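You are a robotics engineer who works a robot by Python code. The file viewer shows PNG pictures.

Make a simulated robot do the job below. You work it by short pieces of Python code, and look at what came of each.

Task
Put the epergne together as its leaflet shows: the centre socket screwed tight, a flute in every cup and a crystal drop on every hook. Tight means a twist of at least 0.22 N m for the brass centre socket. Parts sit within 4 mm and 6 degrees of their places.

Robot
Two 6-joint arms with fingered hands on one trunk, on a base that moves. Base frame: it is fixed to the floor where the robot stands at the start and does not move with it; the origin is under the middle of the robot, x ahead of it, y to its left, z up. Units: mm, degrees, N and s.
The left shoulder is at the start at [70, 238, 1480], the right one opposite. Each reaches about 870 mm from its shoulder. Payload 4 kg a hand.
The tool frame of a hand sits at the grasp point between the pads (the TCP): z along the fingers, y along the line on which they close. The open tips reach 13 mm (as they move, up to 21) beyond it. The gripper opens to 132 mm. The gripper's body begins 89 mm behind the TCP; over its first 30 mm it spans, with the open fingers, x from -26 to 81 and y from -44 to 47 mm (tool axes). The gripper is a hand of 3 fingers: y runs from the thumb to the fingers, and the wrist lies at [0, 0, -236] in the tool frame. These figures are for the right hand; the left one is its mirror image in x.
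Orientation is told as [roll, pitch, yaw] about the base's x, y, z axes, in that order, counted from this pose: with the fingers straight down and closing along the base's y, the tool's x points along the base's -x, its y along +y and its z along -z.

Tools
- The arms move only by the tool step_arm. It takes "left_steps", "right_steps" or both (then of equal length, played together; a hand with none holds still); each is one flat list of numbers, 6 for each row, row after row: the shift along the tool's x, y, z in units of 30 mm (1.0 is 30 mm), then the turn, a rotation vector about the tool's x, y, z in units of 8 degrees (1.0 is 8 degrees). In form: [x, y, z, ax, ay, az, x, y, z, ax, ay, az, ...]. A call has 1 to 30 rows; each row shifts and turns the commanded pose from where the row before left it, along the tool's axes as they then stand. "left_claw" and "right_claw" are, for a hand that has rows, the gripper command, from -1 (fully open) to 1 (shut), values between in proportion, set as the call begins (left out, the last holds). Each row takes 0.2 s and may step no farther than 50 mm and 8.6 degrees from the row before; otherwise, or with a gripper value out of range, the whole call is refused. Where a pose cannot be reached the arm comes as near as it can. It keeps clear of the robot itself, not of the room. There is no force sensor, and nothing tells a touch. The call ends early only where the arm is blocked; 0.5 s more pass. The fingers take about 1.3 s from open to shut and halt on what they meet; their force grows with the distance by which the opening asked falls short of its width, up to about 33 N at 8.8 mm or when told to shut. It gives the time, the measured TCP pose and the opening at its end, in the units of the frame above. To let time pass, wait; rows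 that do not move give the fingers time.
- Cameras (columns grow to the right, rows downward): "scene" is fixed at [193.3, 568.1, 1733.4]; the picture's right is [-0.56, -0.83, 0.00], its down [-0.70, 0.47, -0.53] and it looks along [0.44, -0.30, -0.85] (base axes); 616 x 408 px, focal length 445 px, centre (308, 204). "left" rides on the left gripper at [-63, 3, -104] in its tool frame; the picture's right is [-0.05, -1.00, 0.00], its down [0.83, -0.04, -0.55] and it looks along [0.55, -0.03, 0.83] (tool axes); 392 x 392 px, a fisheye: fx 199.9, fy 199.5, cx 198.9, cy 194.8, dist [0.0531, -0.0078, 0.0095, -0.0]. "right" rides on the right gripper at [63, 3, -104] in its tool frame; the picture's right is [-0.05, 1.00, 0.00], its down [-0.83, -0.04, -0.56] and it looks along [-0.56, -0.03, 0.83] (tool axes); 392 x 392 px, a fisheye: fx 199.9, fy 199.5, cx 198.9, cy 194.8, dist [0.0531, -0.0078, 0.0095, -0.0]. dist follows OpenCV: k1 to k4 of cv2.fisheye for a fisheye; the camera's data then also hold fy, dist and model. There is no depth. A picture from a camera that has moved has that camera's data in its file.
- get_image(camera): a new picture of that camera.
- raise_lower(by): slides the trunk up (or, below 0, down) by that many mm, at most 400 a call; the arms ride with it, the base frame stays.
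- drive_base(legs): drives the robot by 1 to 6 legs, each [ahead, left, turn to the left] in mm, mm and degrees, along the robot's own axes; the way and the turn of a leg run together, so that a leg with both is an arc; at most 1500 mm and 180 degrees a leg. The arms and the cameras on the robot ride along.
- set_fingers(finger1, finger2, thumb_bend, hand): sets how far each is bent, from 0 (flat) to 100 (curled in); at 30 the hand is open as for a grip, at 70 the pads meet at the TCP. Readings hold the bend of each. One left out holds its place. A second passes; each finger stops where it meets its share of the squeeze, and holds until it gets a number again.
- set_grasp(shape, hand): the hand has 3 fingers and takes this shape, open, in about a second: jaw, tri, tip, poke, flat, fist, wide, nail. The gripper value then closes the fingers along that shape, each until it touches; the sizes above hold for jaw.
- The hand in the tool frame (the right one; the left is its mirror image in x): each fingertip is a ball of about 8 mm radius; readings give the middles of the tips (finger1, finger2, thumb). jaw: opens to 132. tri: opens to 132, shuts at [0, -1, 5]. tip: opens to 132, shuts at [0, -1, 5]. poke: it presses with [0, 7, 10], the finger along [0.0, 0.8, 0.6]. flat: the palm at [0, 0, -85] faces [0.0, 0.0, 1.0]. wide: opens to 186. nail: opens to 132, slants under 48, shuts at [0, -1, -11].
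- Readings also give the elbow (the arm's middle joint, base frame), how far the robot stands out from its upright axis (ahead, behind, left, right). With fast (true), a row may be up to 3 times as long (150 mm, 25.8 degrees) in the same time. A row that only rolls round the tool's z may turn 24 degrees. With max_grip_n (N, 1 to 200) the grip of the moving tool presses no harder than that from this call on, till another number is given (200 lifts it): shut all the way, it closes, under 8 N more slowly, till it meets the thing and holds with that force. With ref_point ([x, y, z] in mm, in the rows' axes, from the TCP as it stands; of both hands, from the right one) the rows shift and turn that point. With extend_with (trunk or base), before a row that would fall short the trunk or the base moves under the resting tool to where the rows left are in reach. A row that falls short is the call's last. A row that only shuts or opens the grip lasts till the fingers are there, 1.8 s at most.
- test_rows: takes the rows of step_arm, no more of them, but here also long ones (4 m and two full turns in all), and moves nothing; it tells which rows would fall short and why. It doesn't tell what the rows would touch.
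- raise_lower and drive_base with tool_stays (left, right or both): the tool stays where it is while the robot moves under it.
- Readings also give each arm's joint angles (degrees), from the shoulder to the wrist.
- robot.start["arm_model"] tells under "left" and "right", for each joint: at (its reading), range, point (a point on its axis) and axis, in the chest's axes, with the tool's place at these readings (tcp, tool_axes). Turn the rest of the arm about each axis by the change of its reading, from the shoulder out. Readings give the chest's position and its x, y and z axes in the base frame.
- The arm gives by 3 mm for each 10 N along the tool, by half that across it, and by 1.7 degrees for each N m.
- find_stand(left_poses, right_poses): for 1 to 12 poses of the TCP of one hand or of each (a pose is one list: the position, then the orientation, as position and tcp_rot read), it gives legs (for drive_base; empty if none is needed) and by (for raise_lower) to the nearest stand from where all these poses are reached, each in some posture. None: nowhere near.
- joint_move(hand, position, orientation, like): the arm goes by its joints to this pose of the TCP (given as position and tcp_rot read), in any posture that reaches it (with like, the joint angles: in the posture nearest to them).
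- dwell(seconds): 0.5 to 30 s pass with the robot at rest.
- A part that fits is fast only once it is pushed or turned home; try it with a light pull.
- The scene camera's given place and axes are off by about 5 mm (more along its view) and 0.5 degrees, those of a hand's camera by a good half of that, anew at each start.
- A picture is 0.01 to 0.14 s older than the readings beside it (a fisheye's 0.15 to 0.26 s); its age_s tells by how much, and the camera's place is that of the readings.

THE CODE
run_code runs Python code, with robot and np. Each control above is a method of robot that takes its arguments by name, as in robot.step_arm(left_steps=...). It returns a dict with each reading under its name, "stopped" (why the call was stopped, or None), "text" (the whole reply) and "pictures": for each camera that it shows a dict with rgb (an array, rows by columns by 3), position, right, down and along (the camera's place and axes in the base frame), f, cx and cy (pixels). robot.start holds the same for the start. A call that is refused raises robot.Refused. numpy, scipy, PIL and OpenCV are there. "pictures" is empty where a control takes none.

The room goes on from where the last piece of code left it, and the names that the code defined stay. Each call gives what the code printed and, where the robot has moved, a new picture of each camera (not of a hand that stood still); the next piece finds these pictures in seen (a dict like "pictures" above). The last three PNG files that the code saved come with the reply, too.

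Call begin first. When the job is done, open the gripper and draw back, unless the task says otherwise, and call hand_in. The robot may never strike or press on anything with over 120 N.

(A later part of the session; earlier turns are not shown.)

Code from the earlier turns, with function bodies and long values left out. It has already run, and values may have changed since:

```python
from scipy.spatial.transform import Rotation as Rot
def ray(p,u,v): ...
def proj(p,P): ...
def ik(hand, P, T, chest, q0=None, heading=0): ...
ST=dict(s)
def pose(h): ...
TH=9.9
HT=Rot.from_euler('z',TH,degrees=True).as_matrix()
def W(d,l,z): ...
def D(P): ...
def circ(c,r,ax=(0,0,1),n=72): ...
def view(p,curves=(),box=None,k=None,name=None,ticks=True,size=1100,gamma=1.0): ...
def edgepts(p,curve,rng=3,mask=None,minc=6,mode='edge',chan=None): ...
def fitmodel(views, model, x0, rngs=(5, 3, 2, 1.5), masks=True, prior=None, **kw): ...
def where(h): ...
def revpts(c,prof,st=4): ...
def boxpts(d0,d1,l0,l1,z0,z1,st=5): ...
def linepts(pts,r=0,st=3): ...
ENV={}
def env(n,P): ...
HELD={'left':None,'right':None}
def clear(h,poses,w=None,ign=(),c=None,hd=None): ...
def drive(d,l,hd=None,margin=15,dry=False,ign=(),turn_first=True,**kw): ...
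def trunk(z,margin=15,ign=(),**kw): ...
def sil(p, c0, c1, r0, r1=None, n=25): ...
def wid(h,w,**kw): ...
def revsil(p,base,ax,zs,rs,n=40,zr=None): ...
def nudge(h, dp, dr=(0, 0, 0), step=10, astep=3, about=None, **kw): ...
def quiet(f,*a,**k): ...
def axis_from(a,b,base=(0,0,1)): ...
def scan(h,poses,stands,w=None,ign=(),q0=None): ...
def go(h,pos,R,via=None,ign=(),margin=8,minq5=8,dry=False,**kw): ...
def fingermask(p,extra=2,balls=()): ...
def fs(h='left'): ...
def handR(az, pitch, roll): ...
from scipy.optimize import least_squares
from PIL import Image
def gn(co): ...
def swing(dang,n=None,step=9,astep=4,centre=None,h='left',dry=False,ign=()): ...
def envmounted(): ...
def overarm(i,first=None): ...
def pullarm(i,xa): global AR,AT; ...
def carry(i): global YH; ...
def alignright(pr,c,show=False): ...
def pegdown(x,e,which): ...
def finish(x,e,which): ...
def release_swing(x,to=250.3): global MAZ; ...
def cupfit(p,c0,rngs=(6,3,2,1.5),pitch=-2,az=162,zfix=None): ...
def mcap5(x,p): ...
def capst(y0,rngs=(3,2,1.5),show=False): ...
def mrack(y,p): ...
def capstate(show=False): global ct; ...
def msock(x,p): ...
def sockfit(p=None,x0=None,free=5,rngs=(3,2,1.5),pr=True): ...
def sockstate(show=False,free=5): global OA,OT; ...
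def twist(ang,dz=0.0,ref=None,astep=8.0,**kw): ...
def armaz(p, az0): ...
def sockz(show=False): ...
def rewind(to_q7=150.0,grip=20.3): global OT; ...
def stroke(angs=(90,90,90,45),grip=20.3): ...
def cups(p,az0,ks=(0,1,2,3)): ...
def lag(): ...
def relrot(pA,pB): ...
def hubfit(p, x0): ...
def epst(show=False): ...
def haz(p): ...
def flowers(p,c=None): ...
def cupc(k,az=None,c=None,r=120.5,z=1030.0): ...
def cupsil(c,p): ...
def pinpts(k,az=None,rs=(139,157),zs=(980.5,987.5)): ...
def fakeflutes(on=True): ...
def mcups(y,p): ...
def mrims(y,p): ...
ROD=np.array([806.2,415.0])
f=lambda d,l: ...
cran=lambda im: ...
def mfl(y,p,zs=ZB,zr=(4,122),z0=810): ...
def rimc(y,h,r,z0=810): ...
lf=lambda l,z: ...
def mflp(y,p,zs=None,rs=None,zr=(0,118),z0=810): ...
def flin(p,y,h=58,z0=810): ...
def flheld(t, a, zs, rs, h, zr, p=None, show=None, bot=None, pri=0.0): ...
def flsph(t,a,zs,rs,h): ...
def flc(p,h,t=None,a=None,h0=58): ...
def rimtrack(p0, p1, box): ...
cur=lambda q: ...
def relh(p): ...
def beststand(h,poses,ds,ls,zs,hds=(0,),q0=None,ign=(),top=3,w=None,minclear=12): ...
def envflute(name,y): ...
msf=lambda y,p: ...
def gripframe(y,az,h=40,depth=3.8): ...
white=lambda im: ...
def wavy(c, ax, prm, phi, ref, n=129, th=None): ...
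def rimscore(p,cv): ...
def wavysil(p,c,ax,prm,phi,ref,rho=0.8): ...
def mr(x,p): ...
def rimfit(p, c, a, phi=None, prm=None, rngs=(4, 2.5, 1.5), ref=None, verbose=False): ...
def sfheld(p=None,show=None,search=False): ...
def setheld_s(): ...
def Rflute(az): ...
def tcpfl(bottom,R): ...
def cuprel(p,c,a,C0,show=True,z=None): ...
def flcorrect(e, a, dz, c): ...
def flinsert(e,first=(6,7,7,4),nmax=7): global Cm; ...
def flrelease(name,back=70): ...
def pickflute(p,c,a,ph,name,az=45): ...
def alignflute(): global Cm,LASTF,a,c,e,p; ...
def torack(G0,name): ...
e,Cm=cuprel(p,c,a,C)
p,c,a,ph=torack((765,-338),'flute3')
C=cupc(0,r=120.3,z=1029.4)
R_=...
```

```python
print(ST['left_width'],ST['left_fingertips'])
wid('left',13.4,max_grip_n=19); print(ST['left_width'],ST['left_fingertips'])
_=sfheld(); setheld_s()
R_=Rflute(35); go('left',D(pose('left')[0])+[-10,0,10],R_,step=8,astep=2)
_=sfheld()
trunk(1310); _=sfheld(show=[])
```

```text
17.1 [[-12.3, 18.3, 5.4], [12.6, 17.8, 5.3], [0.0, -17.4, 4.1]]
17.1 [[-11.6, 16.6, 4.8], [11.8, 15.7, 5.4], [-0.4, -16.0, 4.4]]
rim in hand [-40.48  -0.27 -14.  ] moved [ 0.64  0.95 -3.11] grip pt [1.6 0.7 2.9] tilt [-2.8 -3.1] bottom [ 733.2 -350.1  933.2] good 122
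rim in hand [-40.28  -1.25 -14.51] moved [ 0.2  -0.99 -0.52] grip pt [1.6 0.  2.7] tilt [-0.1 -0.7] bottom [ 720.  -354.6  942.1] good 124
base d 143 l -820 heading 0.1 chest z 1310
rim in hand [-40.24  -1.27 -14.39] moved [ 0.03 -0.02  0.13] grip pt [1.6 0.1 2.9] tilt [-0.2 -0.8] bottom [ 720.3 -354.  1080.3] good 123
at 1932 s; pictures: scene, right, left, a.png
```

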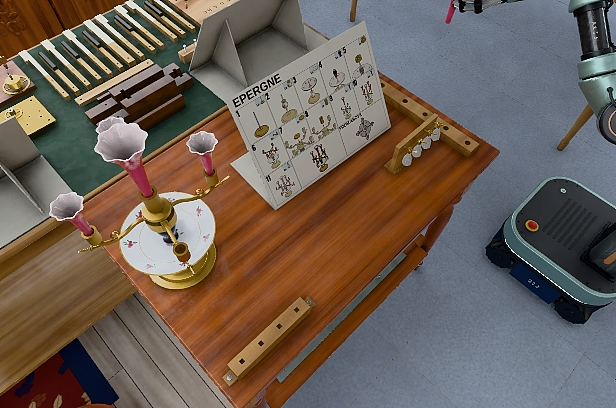

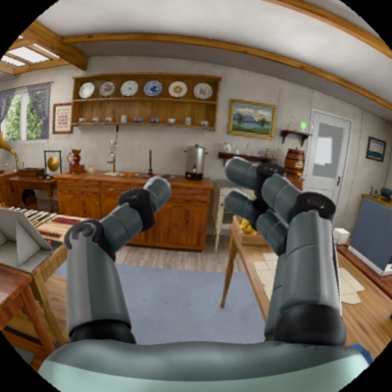

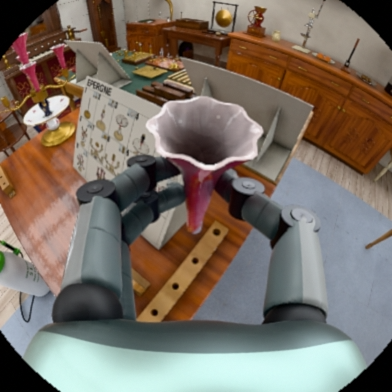

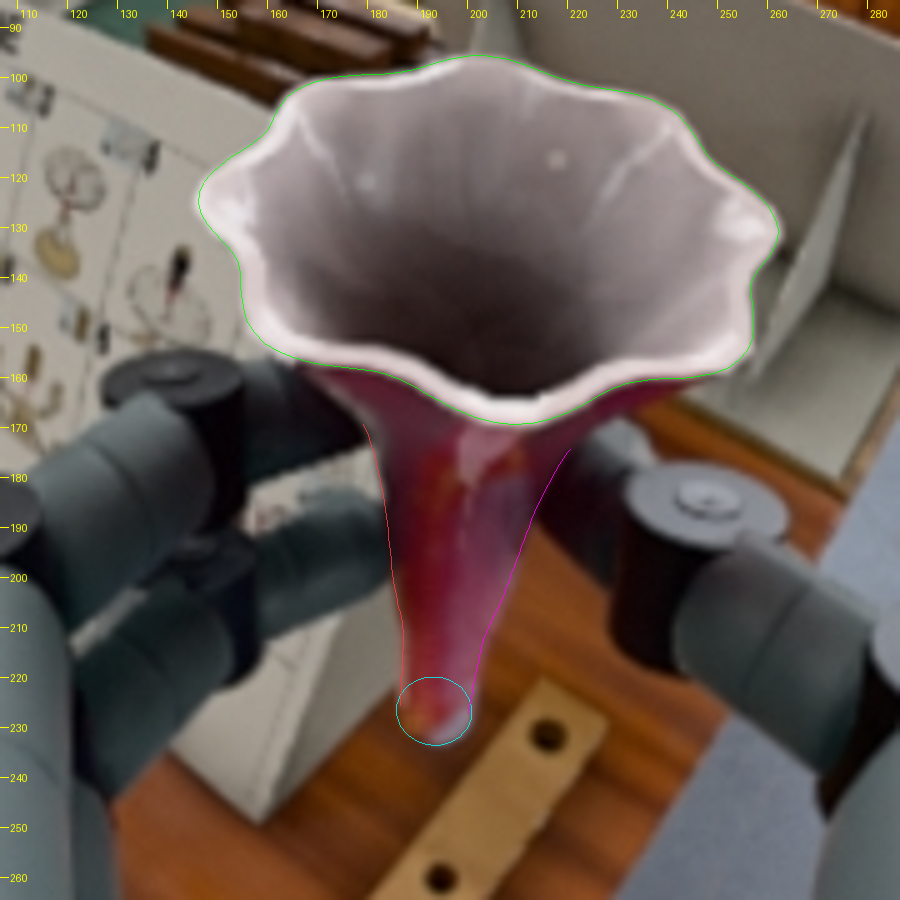

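```python
setheld_s()
drive(70,-560,0); _=sfheld()
drive(60,-75,0); where('left')
_=sfheld(); setheld_s(); R_=Rflute(35)
go('left',tcpfl(C+[0,0,22],R_),R_,step=5,astep=2)
p,c,a=sfheld(); e,Cm=cuprel(p,c,a,C)
ok=alignflute(); print(ok)
```

```text
base d 70 l -560 heading 0.5 chest z 1309
rim in hand [-40.31  -1.23 -14.48] moved [-0.07  0.04 -0.1 ] grip pt [ 1.5 -0.1  3. ] tilt [-0.5 -0.7] bottom [ 647.4  -91.6 1080.8] good 105
base d 64 l -78 heading -0.4 chest z 1308
left dlz [ 641.7  382.7 1149.5] rpy [ -3.2 -68.   37.6] w 17.5 q [10.8, 37.9, 0.0, 125.3, -6.0, -82.1, 136.1]
rim in hand [-40.22  -1.27 -14.63] moved [ 0.1  -0.04 -0.15] grip pt [ 1.6 -0.2  2.7] tilt [-0.4 -0.6] bottom [ 643.9  383.3 1080.6] good 115
rim in hand [-39.99  -2.23 -15.42] moved [ 0.22 -0.96 -0.79] grip pt [ 1.6 -0.6  2.5] tilt [-0.  -1.1] bottom [ 687.9  434.2 1050.7] good 113
cup [687.2 434. ] cup - stem end [ -0.7  -0.2 -21.3]
rim in hand [-39.99  -2.16 -15.4 ] moved [0.   0.07 0.02] grip pt [ 1.6 -0.5  2.5] tilt [-0.4  0.1] bottom [ 686.8  433.7 1037.6] good 120
cup [686.3 434.3] cup - stem end [-0.5  0.6 -8.2]
rim in hand [-39.93  -2.14 -15.23] moved [0.07 0.03 0.17] grip pt [ 1.6 -0.5  2.9] tilt [-0.6  0. ] bottom [ 687.8  434.  1031.7] good 118
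cup [687.  434.3] cup - stem end [-0.8  0.2 -2.3]
True
at 1947 s; pictures: scene, right, left, a.png
```

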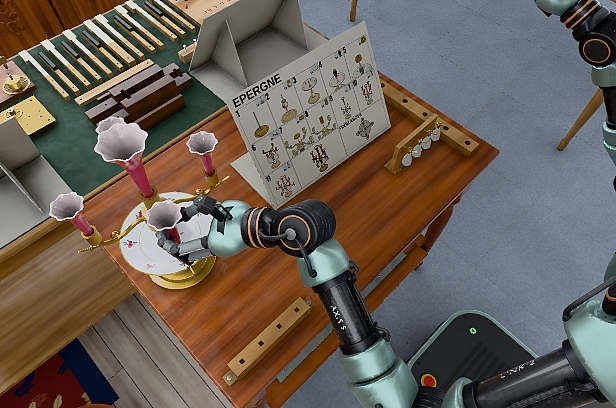

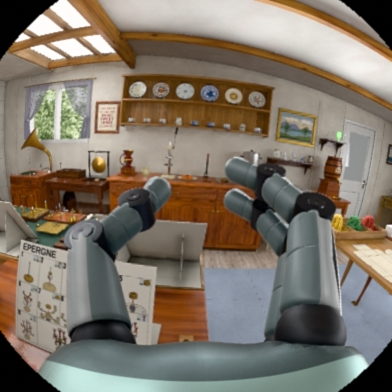

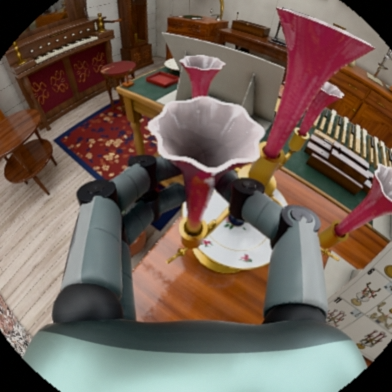

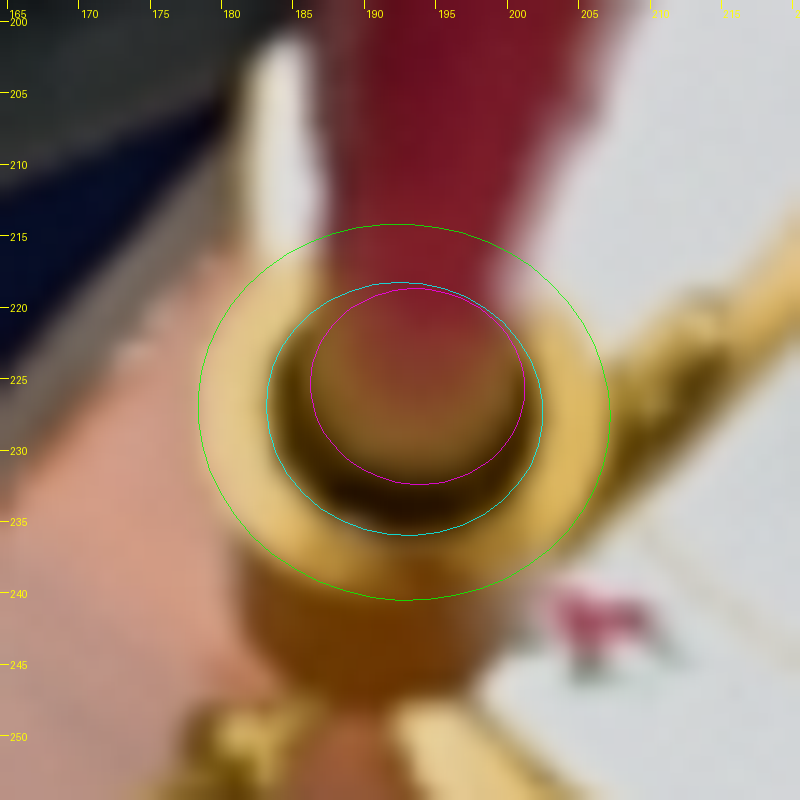

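```python
nudge('left',(-1.2,0.0,0),step=1)
p,c,a=sfheld(); e,Cm=cuprel(p,c,a,Cm,show=False); LASTF=(p,c,a)
p,c,a=flinsert(e,first=(6,8,8,4)); view(p,name='b.png',size=800)
```

```text
rim in hand [-39.93  -2.13 -15.22] moved [-0.    0.    0.01] grip pt [ 1.6 -0.5  2.9] tilt [-0.6 -0. ] bottom [ 686.9  434.4 1031.2] good 118
cup [686.7 434.6] cup - stem end [-0.2  0.2 -1.8]
rim in hand [-39.92  -2.11 -15.19] moved [0.01 0.03 0.03] grip pt [ 1.6 -0.5  2.9] tilt [-0.6  0. ] bottom [ 686.   434.1 1024.9] good 113
cup [686.  433.8] cup - stem end [ 0.  -0.2  4.5]
   pushed up -0.02 turned 0.0
rim in hand [-39.84  -1.86 -15.75] moved [ 0.08  0.24 -0.55] grip pt [ 1.6 -0.5  2.6] tilt [-1.   0.1] bottom [ 686.7  434.3 1017.4] good 121
cup [686.8 434.3] cup - stem end [ 0.1  0.  12. ]
   pushed up 0.12 turned 0.4
rim in hand [-39.71  -1.99 -15.96] moved [ 0.13 -0.13 -0.22] grip pt [ 1.6 -0.5  2.6] tilt [-1.3 -0.3] bottom [ 687.4  434.1 1010.5] good 118
cup [687.2 434.2] cup - stem end [-0.1  0.1 18.9]
   pushed up 0.11 turned 0.7
rim in hand [-39.52  -1.97 -16.39] moved [ 0.2   0.03 -0.42] grip pt [ 1.6 -0.4  2.6] tilt [-1.7 -0.7] bottom [ 686.5  434.7 1006.5] good 118
cup [686.3 434.4] cup - stem end [-0.1 -0.3 22.9]
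   pushed up 0.11 turned 1.2
rim in hand [-39.53  -1.62 -16.59] moved [-0.01  0.35 -0.21] grip pt [ 1.6 -0.4  2.4] tilt [-1.9 -0.4] bottom [ 687.4  435.4 1004.2] good 121
cup [686.7 435.2] cup - stem end [-0.7 -0.2 25.2]
   pushed up 0.20 turned 1.3
rim in hand [-39.57  -1.55 -16.75] moved [-0.04  0.07 -0.15] grip pt [ 1.4 -0.3  2.4] tilt [-2.1 -0.5] bottom [ 687.3  435.6 1001.5] good 125
cup [686. 435.] cup - stem end [-1.2 -0.6 27.9]
   pushed up 0.31 turned 1.6
rim in hand [-39.78  -1.56 -16.87] moved [-0.21 -0.02 -0.12] grip pt [ 1.2 -0.2  2.3] tilt [-2.1 -0.7] bottom [ 687.4  434.7 1002.3] good 118
cup [686.7 434.4] cup - stem end [-0.8 -0.3 27.1]
   pushed up 0.55 turned 1.5
at 1958 s; pictures: scene, left, b.png
```

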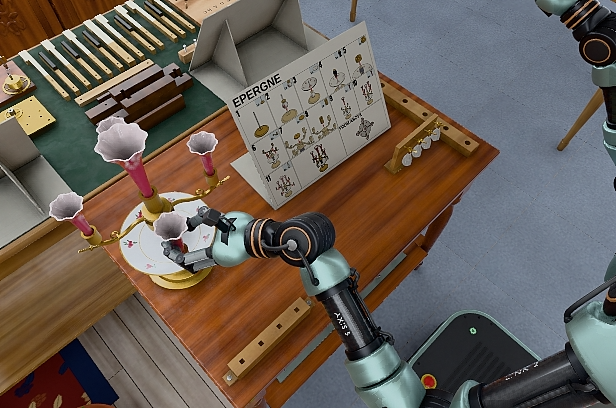

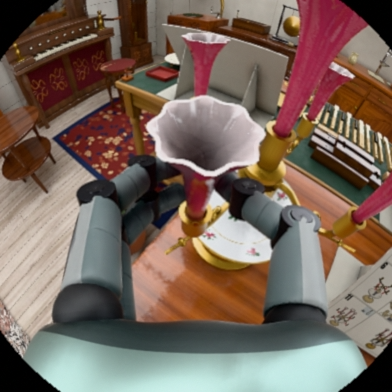

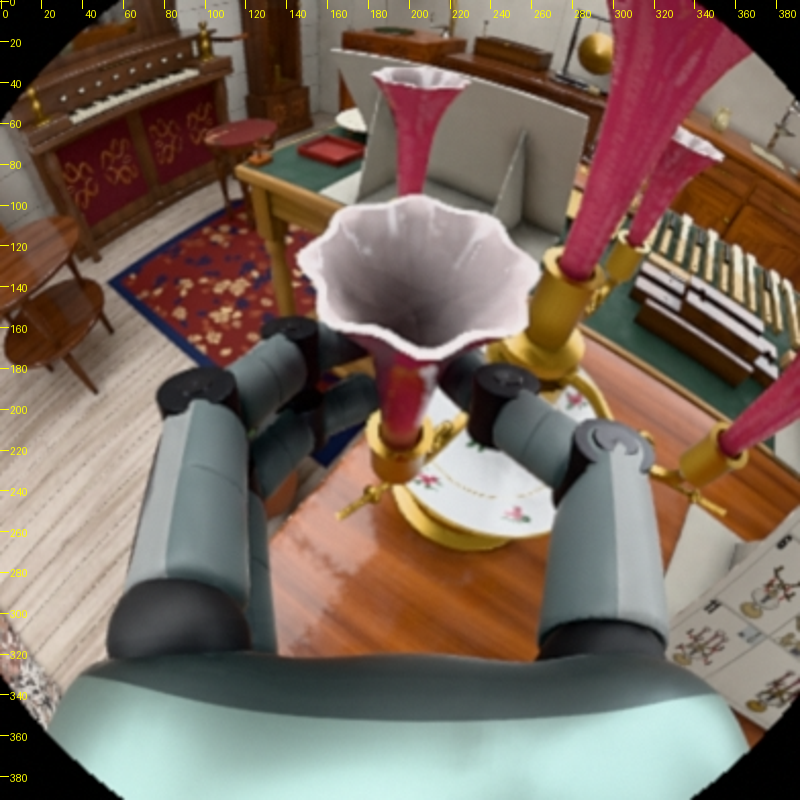

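```python
flcorrect(np.zeros(3),a,0,c); p,c,a=sfheld()
flrelease('f0',back=70)
```

```text
rim in hand [-39.83  -1.46 -18.06] moved [-0.05  0.1  -1.19] grip pt [ 1.  -0.2  1.5] tilt [-0.1 -0.1] bottom [ 686.5  433.9 1001.6] good 123
rim in hand [-39.29  -1.74 -17.36] moved [ 0.54 -0.28  0.7 ] grip pt [ 1.6 -0.3  2. ] tilt [ 0.2 -0.2] bottom [ 685.8  434.9 1002.4] good 120
rim in hand [-39.69  -1.15 -17.21] moved [-0.4   0.6   0.15] grip pt [ 1.4 -0.2  1.9] tilt [0.1 0.5] bottom [ 685.7  434.2 1002.6] good 115
standing: rim [ 688.2  436.  1115.4] tilt [-0.1  0.1] good 124
at 1967 s; pictures: scene, left, a.png
```

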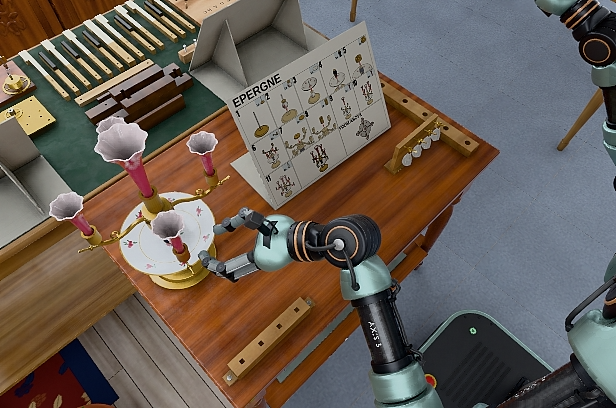

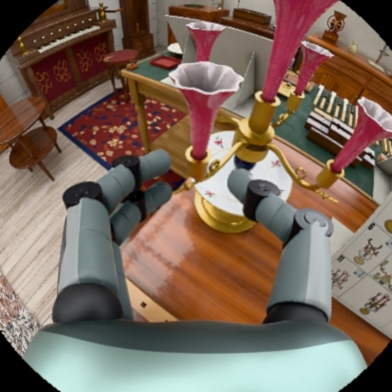

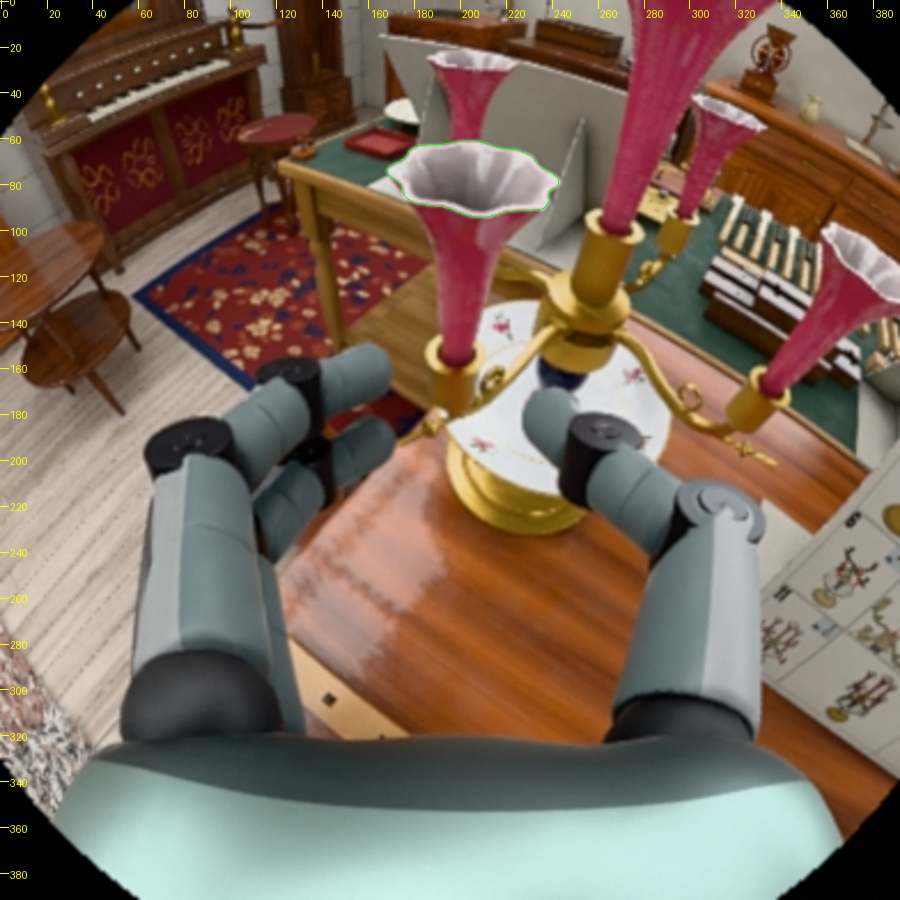

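```python
drive(-30,-150,0); drive(-60,-560,0); where('left')
G=np.array([614,-190,845.])
ps=[(G-t*D(handR(a,pt,180)[:,2])+[0,0,u],handR(a,pt,180)) for a,pt,t,u in ((35,10,70,0),(0,10,60,0),(-35,10,70,0))]
beststand('left',ps,(-100,-50,0),(-520,-470,-420,-370),(1000,1060,1120),w=38,top=4,q0=[15,25,0,110,0,-50,100])
```

```text
base d -33 l -150 heading 0.0 chest z 1308
base d -56 l -556 heading 0.2 chest z 1309
left dlz [ 502.8  -77.6 1079. ] rpy [ -3.8 -64.4  39.1] w 36.4 q [1.1, 41.0, 0.0, 122.6, -5.9, -75.1, 144.2]
(-10.8, (-100, -520, 0, 1120), array([ 11., -15.,   0.,  98., -67., -43., 138.]), array([ 13.,  41.,   0.,  80., 110., -44.,  18.])) {'drop1': (23.5, 'fing'), 'drop3': (23.6, 'fing'), 'drop0': (24.4, 'fing')}
(-13.9, (-100, -520, 0, 1060), array([ 14., -17.,   0., 105., -60., -48., 126.]), array([ 14.,  46.,   0.,  86., 106., -43.,  30.])) {'drop1': (23.5, 'fing'), 'drop3': (23.6, 'fing'), 'drop0': (24.4, 'fing')}
(-16.3, (-50, -520, 0, 1120), array([  2., -19.,   0., 109., -66., -41., 134.]), array([  0.,  50.,   0.,  91., 122., -36.,  15.])) {'drop1': (23.5, 'fing'), 'drop3': (23.6, 'fing'), 'drop0': (24.4, 'fing')}
(-16.6, (-100, -520, 0, 1000), array([ 20., -19.,   0., 109., -57., -54., 116.]), array([ 18.,  51.,   0.,  91., 103., -44.,  40.])) {'drop1': (23.5, 'fing'), 'drop3': (23.6, 'fing'), 'drop0': (24.4, 'fing')}
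at 1972 s; pictures: scene, right, left
```

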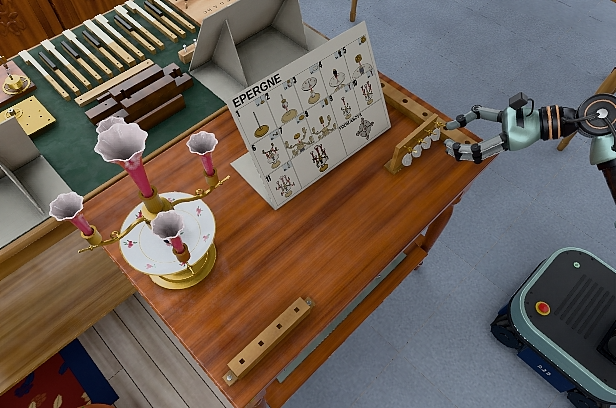

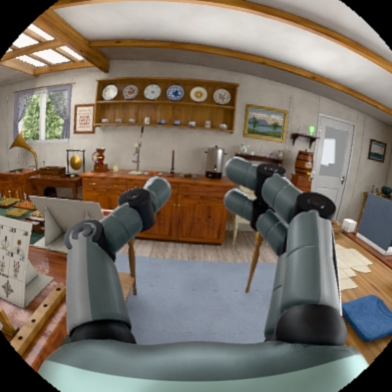

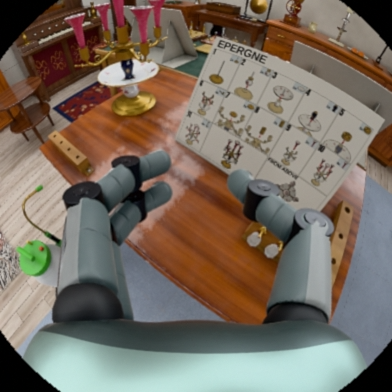

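```python
drive(-70,-480,0)
G=np.array([614,-150,845.]); DV=[]
R_=handR(18,8,180); go('left',G-75*D(R_[:,2])+[0,0,1309-1090],R_,step=25,astep=6)
trunk(1090)
for az,t in ((18,45),(-10,45),(-42,50)):
    R_=handR(az,5,180); go('left',G-t*D(R_[:,2])+[0,0,-8],R_,step=12); DV.append(fs()); where('left')
ims=[view(p,(),(*proj(p,W(614,-150,852)[None])[0],62),size=620) for p in DV]
I=Image.new('RGB',(1860,620)); [I.paste(m,(620*i,0)) for i,m in enumerate(ims)]; I.save('a.png')
```

```text
base d -74 l -480 heading 0.2 chest z 1309
base d -74 l -480 heading 0.1 chest z 1091
left dlz [ 570.4 -164.1  838.8] rpy [  1.4 -84.7  16.6] w 36.4 q [2.6, 1.7, 0.0, 109.4, -33.6, -32.7, 122.6]
left dlz [ 571.7 -141.   840.5] rpy [  1.6 -85.2 -11.4] w 36.4 q [-0.4, 31.8, 0.0, 105.1, 38.9, -17.2, 83.8]
left dlz [ 576.4 -116.4  842.6] rpy [ -1.4 -84.8 -40.9] w 36.4 q [15.8, 40.9, 0.0, 74.7, 119.7, -53.0, 8.9]
at 1985 s; pictures: scene, right, left, a.png
```

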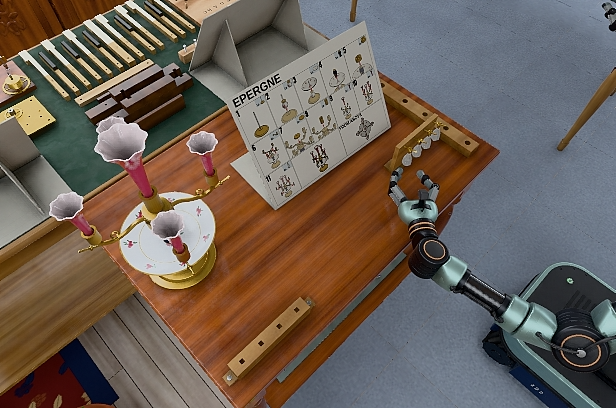

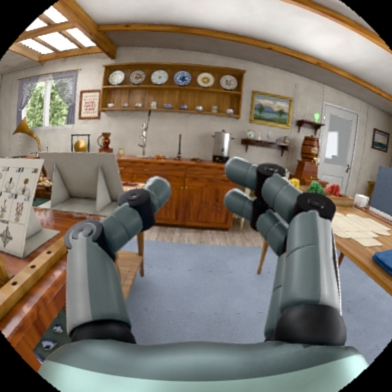

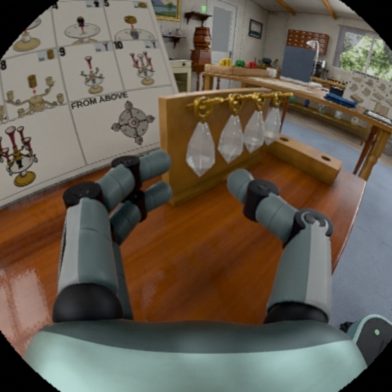

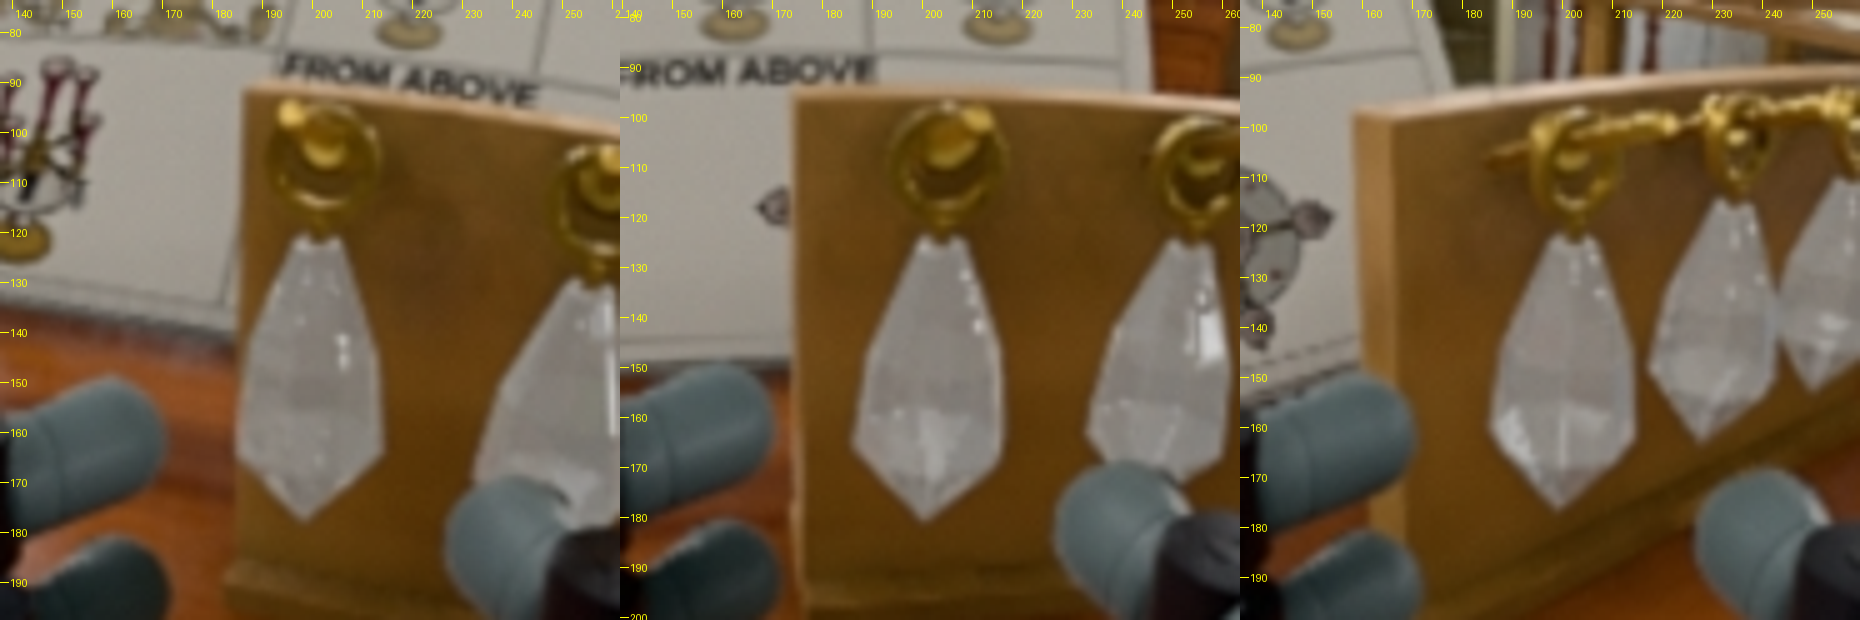

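```python
def tri_(ps,uvs):
    A=np.zeros((3,3));b=np.zeros(3)
    for p,uv in zip(ps,uvs):
        o,d_=ray(p,*uv); d_=d_/np.linalg.norm(d_); M=np.eye(3)-np.outer(d_,d_); A+=M;b+=M@o
    X=np.linalg.solve(A,b); return D(X).round(1),[np.round(proj(p,X[None])[0]-uv,1) for p,uv in zip(ps,uvs)]
print('tip',tri_(DV,[(198.5,178),(200.5,181),(199,176.7)]))
print('ring',tri_(DV,[(202.3,105.6),(205,108.7),(202.3,106.5)]))
print('pin tip',tri_(DV,[(195.5,96.3),(211.3,100.3),(222,99.5)]))
print('board corner',tri_(DV,[(186.5,92),(175,96),(166,99)]))
print('bead',tri_(DV,[(201.5,120.5),(204,123),(202.3,121.5)]))
for p in DV: p['mask']=fingermask(p)
def polysil(p,base,ax,zs,rs,n=10):
    return sum([sil(p,base+z0*ax+0.12*(z1-z0)*ax,base+z1*ax-0.12*(z1-z0)*ax,r0+0.12*(r1-r0),r1-0.12*(r1-r0),n=n) if abs(r1-r0)<0.01 else [c[1:-1] for c in revsil(p,base,ax,[z0,z1],[r0,r1],n=n+2)] for z0,z1,r0,r1 in zip(zs[:-1],zs[1:],rs[:-1],rs[1:])],[])
def mdr(y,p): return polysil(p,W(y[0],y[1],y[2]),W(*axis_from(y[3],y[4])),[0,y[5],y[6],50],[0.3,y[7],y[8],y[9]])
yd=fitmodel(DV,mdr,[614,-150,815,0,0,14,30,12,10,3],rngs=(5,3,2,1.5),chan=lambda im:im[...,2],prior=lambda y:[(y[5]-14)*0.3,(y[6]-30)*0.3])
ims=[view(p,mdr(yd,p),(*proj(p,W(614,-150,852)[None])[0],50),size=620) for p in DV]
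I=Image.new('RGB',(1860,620)); [I.paste(m,(620*i,0)) for i,m in enumerate(ims)]; I.save('a.png')
```

```text
tip (array([ 611.6, -151.1,  813.8]), [array([-0.2, -0.1]), array([ 0.5, -0. ]), array([-0.2,  0.2])])
ring (array([ 612.3, -151. ,  877. ]), [array([ 0.1, -0.7]), array([ 0.2, -0.5]), array([0. , 1.1])])
pin tip (array([ 594.2, -151.4,  886.7]), [array([-0.5, -0.3]), array([ 0.9, -0. ]), array([-0.5,  0.3])])
board corner (array([ 631.5, -131. ,  882.2]), [array([-0.2, -0.6]), array([0.5, 0.1]), array([-0.2,  0.6])])
bead (array([ 611.6, -151. ,  865.7]), [array([-0.2, -0.5]), array([0.5, 0.2]), array([-0.2,  0.3])])
Traceback (most recent call last):
  File "code25", line 31, in res
    for c,(e,n,ok) in zip(model(x,p),o): R.append(((proj(p,c)-e)*n).sum(1)[ok])
                          ~~~~~^^^^^
  File "code328", line 14, in mdr
    def mdr(y,p): return polysil(p,W(y[0],y[1],y[2]),W(*axis_from(y[3],y[4])),[0,y[5],y[6],50],[0.3,y[7],y[8],y[9]])
                         ~~~~~~~^^^^^^^^^^^^^^^^^^^^^^^^^^^^^^^^^^^^^^^^^^^^^^^^^^^^^^^^^^^^^^^^^^^^^^^^^^^^^^^^^^^^
  File "code328", line 13, in polysil
    return sum([sil(p,base+z0*ax+0.12*(z1-z0)*ax,base+z1*ax-0.12*(z1-z0)*ax,r0+0.12*(r1-r0),r1-0.12*(r1-r0),n=n) if abs(r1-r0)<0.01 else [c[1:-1] for c in revsil(p,base,ax,[z0,z1],[r0,r1],n=n+2)] for z0,z1,r0,r1 in zip(zs[:-1],zs[1:],rs[:-1],rs[1:])],[])
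                                                                                                                                                           ~~~~~~^^^^^^^^^^^^^^^^^^^^^^^^^^^^^^^^^
  File "code47", line 8, in revsil
    f=PchipInterpolator(zs,rs); z=np.linspace(*(zr or (zs[0],zs[-1])),n); r=f(z); dr=f(z,1)
ValueError: `x` must be strictly increasing sequence.
at 1985 s; pictures: none, as the robot has not moved
```

```python
def mdr(y,p): return polysil(p,W(y[0],y[1],y[2]),W(*axis_from(y[3],y[4])),[0,np.clip(y[5],8,22),np.clip(y[6],24,42),50.5],[0.3,y[7],y[8],y[9]])
yd=fitmodel(DV,mdr,[611.6,-151.1,813.8,0,0,14,31,12.3,9.8,3],rngs=(3,2,1.5),chan=lambda im:im[...,2],prior=lambda y:[(y[5]-14)*0.5,(y[6]-31)*0.5,(y[2]-813.8)*1,y[3]*0.5,y[4]*0.5])
def ringsil(p,c,nrm,R=7.3,rho=1.25,n=40,th=None):
    C=circ(c,R,nrm,n=n); T_=np.gradient(C,axis=0); N=np.cross(T_,C-p['position']); N/=np.linalg.norm(N,axis=1)[:,None]
    return [C+rho*N,C-rho*N]
ims=[view(p,mdr(yd,p)+ringsil(p,W(612.0,-151,877),W(1,0,0))+[np.array([W(594.2,-151.3,886.7),W(631.5,-151,873.5)])],(*proj(p,W(612,-150,854)[None])[0],50),size=620) for p in DV]
I=Image.new('RGB',(1860,620)); [I.paste(m,(620*i,0)) for i,m in enumerate(ims)]; I.save('a.png')
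```

```text
fit [ 611.55 -150.89  813.87   -0.32   -0.08   15.94   31.73   12.46   10.61    3.53] sd [0.33 0.15 0.32 0.58 0.26 0.49 1.05 0.23 0.33 0.21] n 185 med 0.17
at 1985 s; pictures: a.png
```

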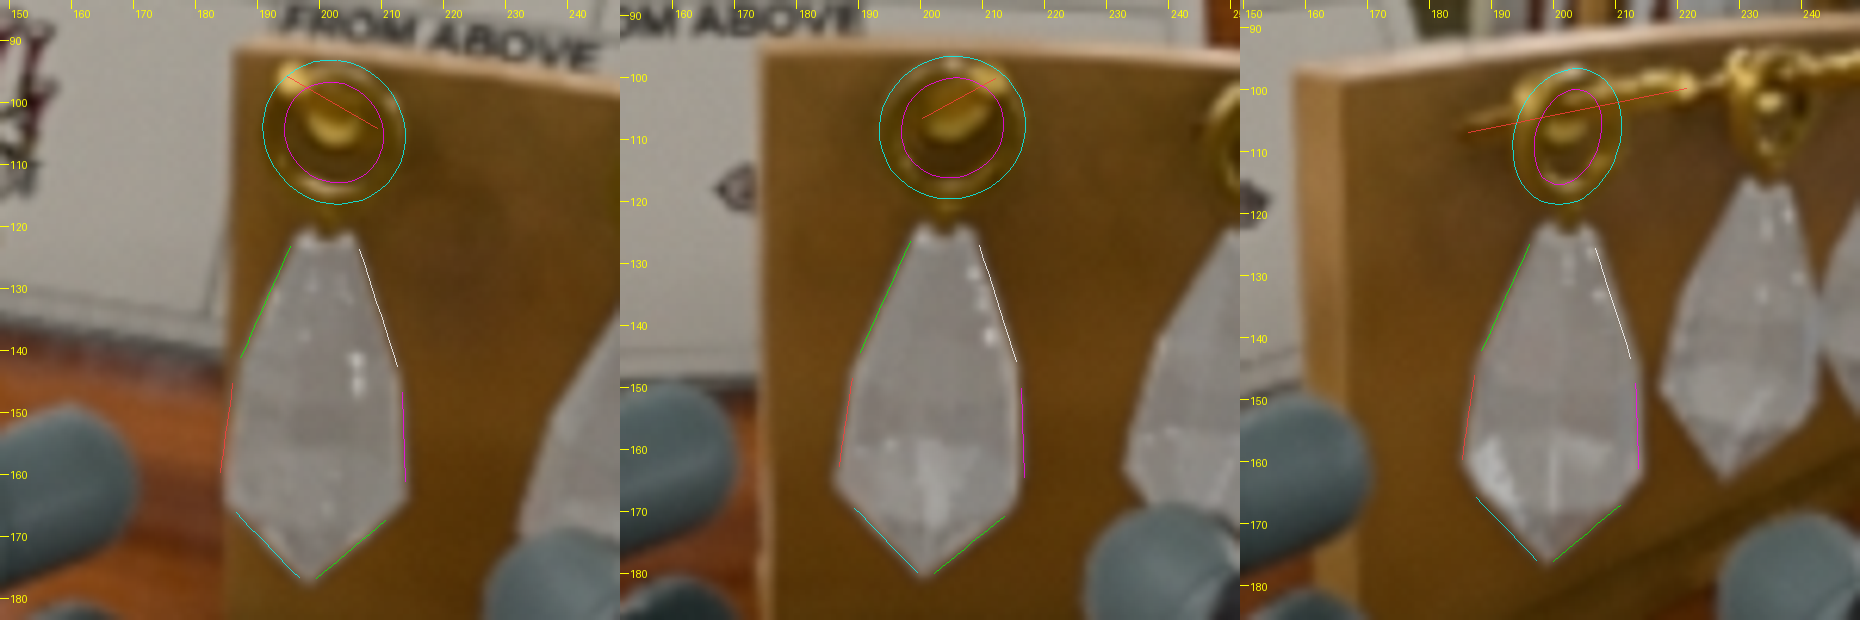

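```python
DZS=np.array([0,15.9,31.7,50.5]); DRS=np.array([0.3,12.45,10.6,3.5]); HRG=63.2; RR=7.3; RHO=1.25; HG=24.0
DROPL=[-271.0,-231.0,-191.0,-151.0]
def envdrop(name,c):  # c ring centre (table), hanging
    env(name,revpts([c[0],c[1],c[2]-HRG],list(zip(DRS,DZS))+[(2,56)],st=2.5))
for i,l in enumerate(DROPL): envdrop('drop%d'%i,[611.6,l,877.0])
X=ENV['droprack'].data; print(X.min(0),X.max(0))
env('droprack',np.vstack([boxpts(631.5,643,-291,-131,780,882.5,st=3),boxpts(620,660,-295,-127,780,790,st=4)]))
env('rackpins',np.vstack([linepts([(594.2,l,886.7),(631.5,l,874)],r=2) for l in DROPL]))
def Rz_(a): return Rot.from_euler('z',a,degrees=True).as_matrix()
def dropR(az,gam=0,rho=0):
    # table-frame orientation of a drop: x = ring axis (direction of threading, az), z = up; gam swings the body toward -x, rho rolls about x
    return Rz_(az)@Rot.from_euler('y',gam,degrees=True).as_matrix()@Rot.from_euler('x',rho,degrees=True).as_matrix()
def relgrip(psi,th,h=HG,dep=4.7,y=-0.5):
    # drop pose in the tool frame (ring centre, orientation) for a grip at relative yaw psi, pitch th
    Rt=HT.T@handR(psi,th,180); Rd=Rt.T; return np.array([0,y,dep])+Rd@np.array([0,0,HRG-h]),Rd
def handfor(c,Rd,g):
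    Rt=Rd@g[1].T; return np.array(c)-Rt@g[0],HT@Rt
print(np.allclose(HT@np.array([1.,0,0]),W(1,0,0)))
g=relgrip(-22.5,6); P_,R_=handfor([611.6,-151,877],dropR(0),g)
scan('left',[(P_-t*D(R_[:,2]),R_) for t in (40,20,10,0)],[(-74,-480,0,1090),(-40,-450,0,1060)],w=29,q0=[5,35,0,100,70,-30,50])
# far hook
AZ0=170.67
def hookc(k,r): return cupc(k,r=r,z=989.0-(157-r)*np.tan(np.radians(19.5)))
def envhooks():
    for k in range(4):
        X=ENV['m%d'%k].data; rr=np.hypot(*(X[:,:2]-ROD).T); X=X[~((rr>122)&(X[:,2]<990))]
        env('m%d'%k,np.vstack([X,linepts([hookc(k,118),hookc(k,157)],r=2,st=2),linepts([hookc(k,136),hookc(k,137.5)],r=4.2)]))
envhooks()
res=[]
for psi in (67.5,):
  for th in (5,12):
    g=relgrip(psi,th)
    for gam in (0,-8,-16,-24):
      for rho in (0,-10,-20,-30):
        Rd=dropR(AZ0-180,gam,rho); ps=[handfor(hookc(2,r)-[0,0,dz],Rd,g) for r,dz in ((165,0),(150,0),(140.5,0),(140.5,4))]
        out=[]; c=W(225,-130,1180)+W(3,0,0); q=[35,10,0,70,-45,-70,145]
        for P_,R_ in ps: q,e=ik('left',W(*P_),R_,c,q,TH); out.append((W(*P_),R_,q))
        cl=clear('left',out,w=30,c=c,hd=TH); z=D(ps[0][1][:,2])
        print(psi,th,gam,rho,'az %.0f pitch %.0f'%(np.degrees(np.arctan2(z[1],z[0])),-np.degrees(np.arcsin(z[2]))),'e %.0f'%e,{k:v[0] for k,v in cl.items() if v[0]<25})
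```

```text
[ 615. -291.  780.] [ 670. -129.  886.]
True
(-74, -480, 0, 1090) err 0 [  2.  40.   0.  97.  93. -23.  38.] [ 10.  32.   0.  90.  86. -28.  37.] minq5 23 {'drop2': (0.8, 'fing'), 'droprack': (1.7, 'fing'), 'drop3': (2.5, 'fing'), 'rackpins': (23.9, 'fing'), 'table': (29.5, 'hand'), 'drop1': (39.3, 'fing')}
(-40, -450, 0, 1060) err 0 [ -4.  45.   0. 110.  73. -18.  63.] [  4.  34.   0. 104.  70. -26.  57.] minq5 18 {'drop2': (0.8, 'fing'), 'droprack': (1.7, 'fing'), 'drop3': (2.5, 'fing'), 'rackpins': (23.9, 'fing'), 'table': (29.5, 'hand'), 'drop1': (39.3, 'fing')}
67.5 5 0 0 az 58 pitch 5 e 0 {'leaflet': -38.3, 'm2': -1.9, 'dish': 9.3, 'm1': 23.2}
67.5 5 0 -10 az 58 pitch 14 e 0 {'leaflet': -19.8, 'm2': -0.0, 'dish': 10.9, 'm1': 19.1}
67.5 5 0 -20 az 56 pitch 23 e 0 {'leaflet': -0.8, 'm2': 1.9, 'dish': 13.8, 'm1': 24.9}
67.5 5 0 -30 az 54 pitch 32 e 0 {'m2': 3.5, 'dish': 17.9, 'leaflet': 18.4, 'f1': 21.6, 'm1': 22.0}
67.5 5 -8 0 az 58 pitch 2 e 9 {'leaflet': -45.0, 'dish': 2.7, 'm2': 3.7}
67.5 5 -8 -10 az 56 pitch 11 e 0 {'leaflet': -24.5, 'm2': 4.8, 'dish': 6.1, 'm1': 17.9}
67.5 5 -8 -20 az 53 pitch 20 e 0 {'leaflet': -0.8, 'm2': 6.2, 'dish': 10.4, 'm1': 16.5}
67.5 5 -8 -30 az 50 pitch 29 e 0 {'m2': 7.0, 'm1': 13.8, 'dish': 15.2, 'f1': 18.2, 'leaflet': 21.6}
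67.5 5 -16 0 az 58 pitch -1 e 30 {'leaflet': -44.6, 'dish': -5.3, 'm2': 9.5, 'm1': 22.8}
67.5 5 -16 -10 az 55 pitch 8 e 12 {'leaflet': -30.7, 'dish': -0.3, 'm2': 9.9, 'm1': 19.5}
67.5 5 -16 -20 az 51 pitch 16 e 0 {'leaflet': -2.3, 'dish': 5.5, 'm1': 8.9, 'm2': 10.5}
67.5 5 -16 -30 az 46 pitch 24 e 0 {'m1': 7.8, 'm2': 11.3, 'dish': 12.0, 'f1': 14.7, 'leaflet': 22.9}
67.5 5 -24 0 az 58 pitch -4 e 51 {'leaflet': -44.0, 'dish': -7.2, 'm2': 14.9, 'm1': 15.2}
67.5 5 -24 -10 az 54 pitch 4 e 32 {'leaflet': -37.9, 'dish': -5.6, 'm1': 12.7, 'm2': 15.0}
67.5 5 -24 -20 az 49 pitch 12 e 15 {'leaflet': -6.6, 'dish': -0.3, 'm1': 5.1, 'm2': 15.1}
67.5 5 -24 -30 az 44 pitch 20 e 0 {'m1': -1.3, 'dish': 6.4, 'f1': 13.1, 'm2': 15.2, 'leaflet': 22.4}
67.5 12 0 0 az 58 pitch 12 e 0 {'leaflet': -25.1, 'm2': -4.6, 'dish': 11.5, 'm1': 17.7}
67.5 12 0 -10 az 57 pitch 21 e 0 {'leaflet': -5.7, 'm2': -2.1, 'dish': 13.0, 'm1': 22.1}
67.5 12 0 -20 az 55 pitch 30 e 0 {'m2': -0.8, 'leaflet': 14.2, 'dish': 15.5, 'm1': 21.4}
67.5 12 0 -30 az 52 pitch 39 e 0 {'f1': 0.3, 'm2': 1.3, 'f2': 18.0, 'dish': 19.4, 'm1': 24.4}
67.5 12 -8 0 az 57 pitch 9 e 0 {'leaflet': -30.2, 'm2': 1.0, 'dish': 6.8, 'm1': 18.4}
67.5 12 -8 -10 az 54 pitch 18 e 0 {'leaflet': -6.9, 'm2': 2.1, 'dish': 9.6, 'm1': 14.1}
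67.5 12 -8 -20 az 51 pitch 27 e 0 {'m2': 3.4, 'dish': 13.0, 'm1': 14.8, 'leaflet': 16.5, 'f1': 20.1}
67.5 12 -8 -30 az 47 pitch 35 e 0 {'f1': -3.0, 'm2': 4.4, 'm1': 11.6, 'dish': 17.5, 'f2': 23.0}
67.5 12 -16 0 az 56 pitch 6 e 12 {'leaflet': -36.3, 'dish': 0.5, 'm2': 6.6, 'm1': 21.9}
67.5 12 -16 -10 az 52 pitch 14 e 0 {'leaflet': -9.9, 'dish': 4.9, 'm2': 7.3, 'm1': 9.1}
67.5 12 -16 -20 az 48 pitch 22 e 0 {'m2': 7.9, 'm1': 9.0, 'dish': 9.7, 'f1': 17.0, 'leaflet': 17.2}
67.5 12 -16 -30 az 42 pitch 30 e 0 {'f1': -3.5, 'm1': -0.5, 'm2': 8.0, 'dish': 15.0}
67.5 12 -24 0 az 55 pitch 2 e 32 {'leaflet': -41.5, 'dish': -6.6, 'm2': 12.3, 'm1': 12.6}
67.5 12 -24 -10 az 51 pitch 10 e 14 {'leaflet': -14.7, 'dish': -1.7, 'm1': 7.6, 'm2': 12.4}
67.5 12 -24 -20 az 46 pitch 18 e 0 {'m1': -2.9, 'dish': 4.4, 'm2': 12.5, 'f1': 15.8, 'leaflet': 16.2}
67.5 12 -24 -30 az 39 pitch 25 e 0 {'m1': -10.2, 'f1': -6.9, 'dish': 10.9, 'm2': 12.1}
at 1985 s; pictures: none, as the robot has not moved
```

```python
def dropcurves(p,c,Rd,ring=True,body=True):
    # c: world ring centre, Rd: world orientation
    out=[]
    if body: out+=polysil(p,c-HRG*Rd[:,2],Rd[:,2],DZS,DRS)
    if ring: out+=ringsil(p,c,Rd[:,0],RR,RHO)
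    return out
def dropfit(p,c,Rd,pri=(0.3,0.3,0.3,0.3,0.3,0.3),rngs=(4,2.5,1.5),ring=True,extra=None,pivot=HG,show=None,name='a.png'):
    q=dict(p); q['mask']=fingermask(p,extra=0.5) if extra is None else fingermask(p,extra=0.5)&extra
    g0=c-(HRG-pivot)*Rd[:,2]
    def geo(x):
        R=Rd@Rot.from_rotvec(np.radians(x[3:])).as_matrix(); return g0+Rd@x[:3]+(HRG-pivot)*R[:,2],R
    x=np.zeros(6); pri=np.array(pri,float)
    for i,rng in enumerate(rngs):
        x=quiet(fitmodel,[q],lambda x,p:dropcurves(p,*geo(x),ring=ring and i>0),x,rngs=(rng if i==0 else min(rng,2.0),),prior=lambda x:x*pri)
    c2,R2=geo(x); good=[]
    for cv in dropcurves(p,c2,R2):
        e,n,ok=edgepts(p,cv,1.5,q['mask']); good.append(int((ok&(np.abs(((proj(p,cv)-e)*n).sum(1))<0.6)).sum()))
    if show is not None: view(p,dropcurves(p,c2,R2)+show,(*proj(p,(c2-25*R2[:,2])[None])[0],62),name=name,size=900)
    return c2,R2,x,(sum(good[:6]),sum(good[6:]))
def dangles(Rw):
    Rt=HT.T@Rw; return Rot.from_matrix(Rt).as_euler('ZYX',degrees=True).round(1)   # az, gam, rho
wid('left',29)
g=relgrip(-22.5,6); P_,R_=handfor([611.6,-151,877],dropR(0),g); zf=D(R_[:,2])
go('left',P_-30*zf,R_,via=[(P_-50*zf,R_)],step=10,margin=5)
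p=fs(); c,Rd,x,good=dropfit(p,W(611.6,-151,877),HT@dropR(0),pri=(0.5,0.2,0.5,3,3,0.3),show=[]); print(D(c),dangles(Rd),x.round(1),good)
```

```text
[ 616.4  -152.33  876.67] [-0.9  4.7  1.6] [ 1.6 -0.2 -0.2  1.6  4.7 -1. ] (57, 39)
at 1988 s; pictures: scene, left, a.png
```

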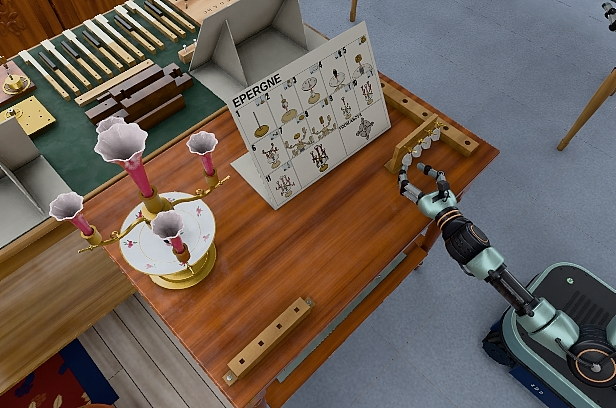

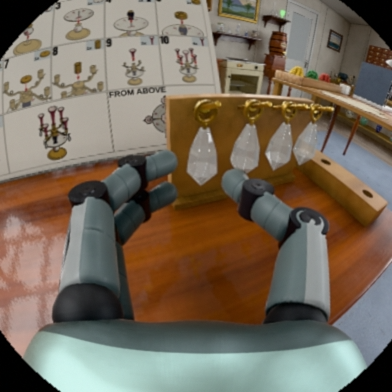

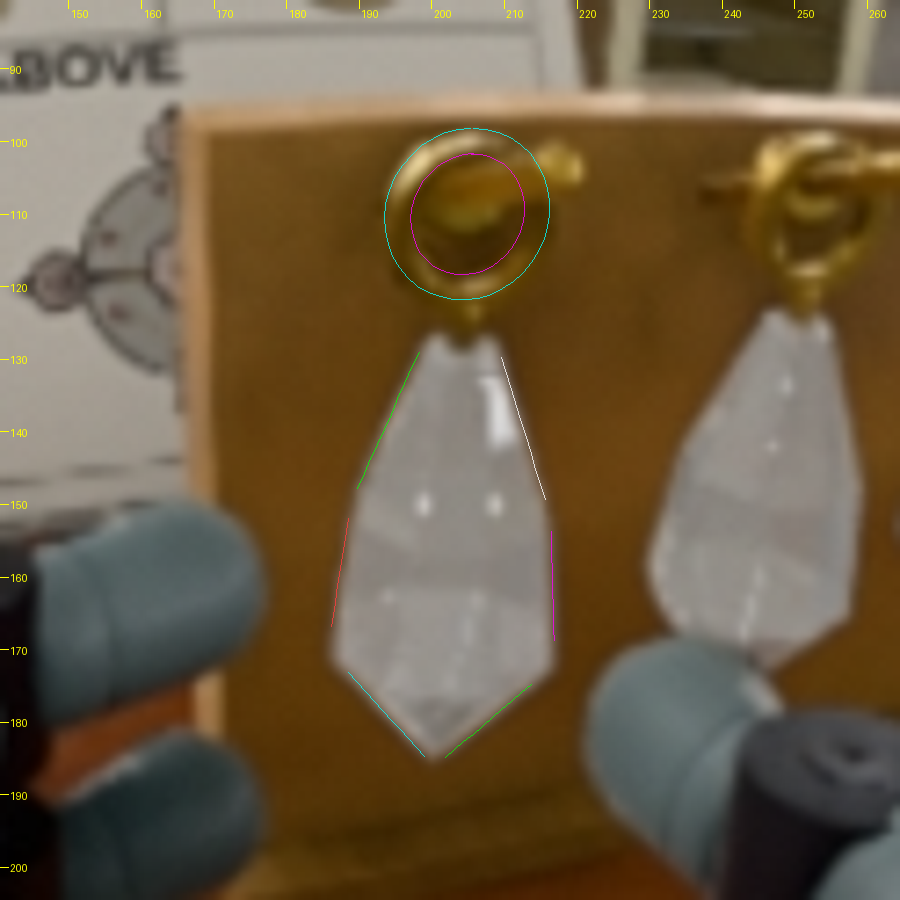

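```python
def robfit(items,x0,pri,rngs):
    # items: (picture, model, weight, kwargs for edgepts); pri: linear prior weights about x0
    x=np.array(x0,float); x0=x.copy(); pri=np.array(pri,float)
    for rng in rngs:
        ob=[[edgepts(pp,c,min(rng,kw.get('maxr',99)),pp.get('mask'),**{k:v for k,v in kw.items() if k!='maxr'}) for c in m(x,pp)] for pp,m,w,kw in items]
        def res(y):
            r=[]
            for (pp,m,w,kw),o in zip(items,ob):
                for c,(e,n,ok) in zip(m(y,pp),o):
                    d_=((proj(pp,c)-e)*n).sum(1)[ok]; r.append(w*np.sign(d_)*np.sqrt(0.25*np.log1p((d_/0.5)**2)))
            r.append((y-x0)*pri); return np.concatenate(r)
        x=least_squares(res,x).x
    return x
def dropfit(p,c,Rd,pri=(0.3,0.3,0.3,0.3,0.3,0.3),rngs=(4,2.5,1.5),wr=0.5,extra=None,pivot=HG,show=None,name='a.png'):
    q=dict(p); q['mask']=fingermask(p,extra=0.5) if extra is None else fingermask(p,extra=0.5)&extra
    g0=c-(HRG-pivot)*Rd[:,2]
    def geo(x):
        R=Rd@Rot.from_rotvec(np.radians(x[3:])).as_matrix(); return g0+Rd@x[:3]+(HRG-pivot)*R[:,2],R
    items=[(q,lambda x,p:dropcurves(p,*geo(x),ring=False),1.0,{})]
    if wr: items.append((q,lambda x,p:dropcurves(p,*geo(x),body=False),wr,{'maxr':1.6}))
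    x=robfit(items,np.zeros(6),pri,rngs)
    c2,R2=geo(x); good=[]
    for cv in dropcurves(p,c2,R2):
        e,n,ok=edgepts(p,cv,1.5,q['mask']); good.append(int((ok&(np.abs(((proj(p,cv)-e)*n).sum(1))<0.6)).sum()))
    if show is not None: view(p,dropcurves(p,c2,R2)+show,(*proj(p,(c2-25*R2[:,2])[None])[0],62),name=name,size=900)
    return c2,R2,x,(sum(good[:6]),sum(good[6:]))
c,Rd,x,good=dropfit(p,W(611.6,-151,877),HT@dropR(0),pri=(0.8,0.3,0.8,10,10,10),wr=0,show=[]); print(D(c),dangles(Rd),x.round(1),good)
P_,R_=handfor(D(c),dropR(0),g); print(P_)
go('left',P_-12*zf,R_,step=6,margin=0,ign=('drop3',))
p=fs(); c,Rd,x,good=dropfit(p,c,HT@dropR(0),pri=(0.8,0.3,0.8,10,10,10),wr=0,show=[]); print(D(c),x.round(1),good)
print('grip point in tool',p['R'].T@(c-(HRG-HG)*Rd[:,2]-p['P']))
```

```text
[ 612.09 -150.63  877.09] [-0.  0. -0.] [ 0.5  0.4  0.1 -0.   0.  -0. ] (56, 19)
[ 607.96 -148.38  838.38]
[ 612.26 -151.3   876.92] [ 0.2 -0.7 -0.2 -0.   0.   0. ] (52, 23)
grip point in tool [-0.08 -0.13 17.15]
at 1989 s; pictures: scene, left, a.png
```

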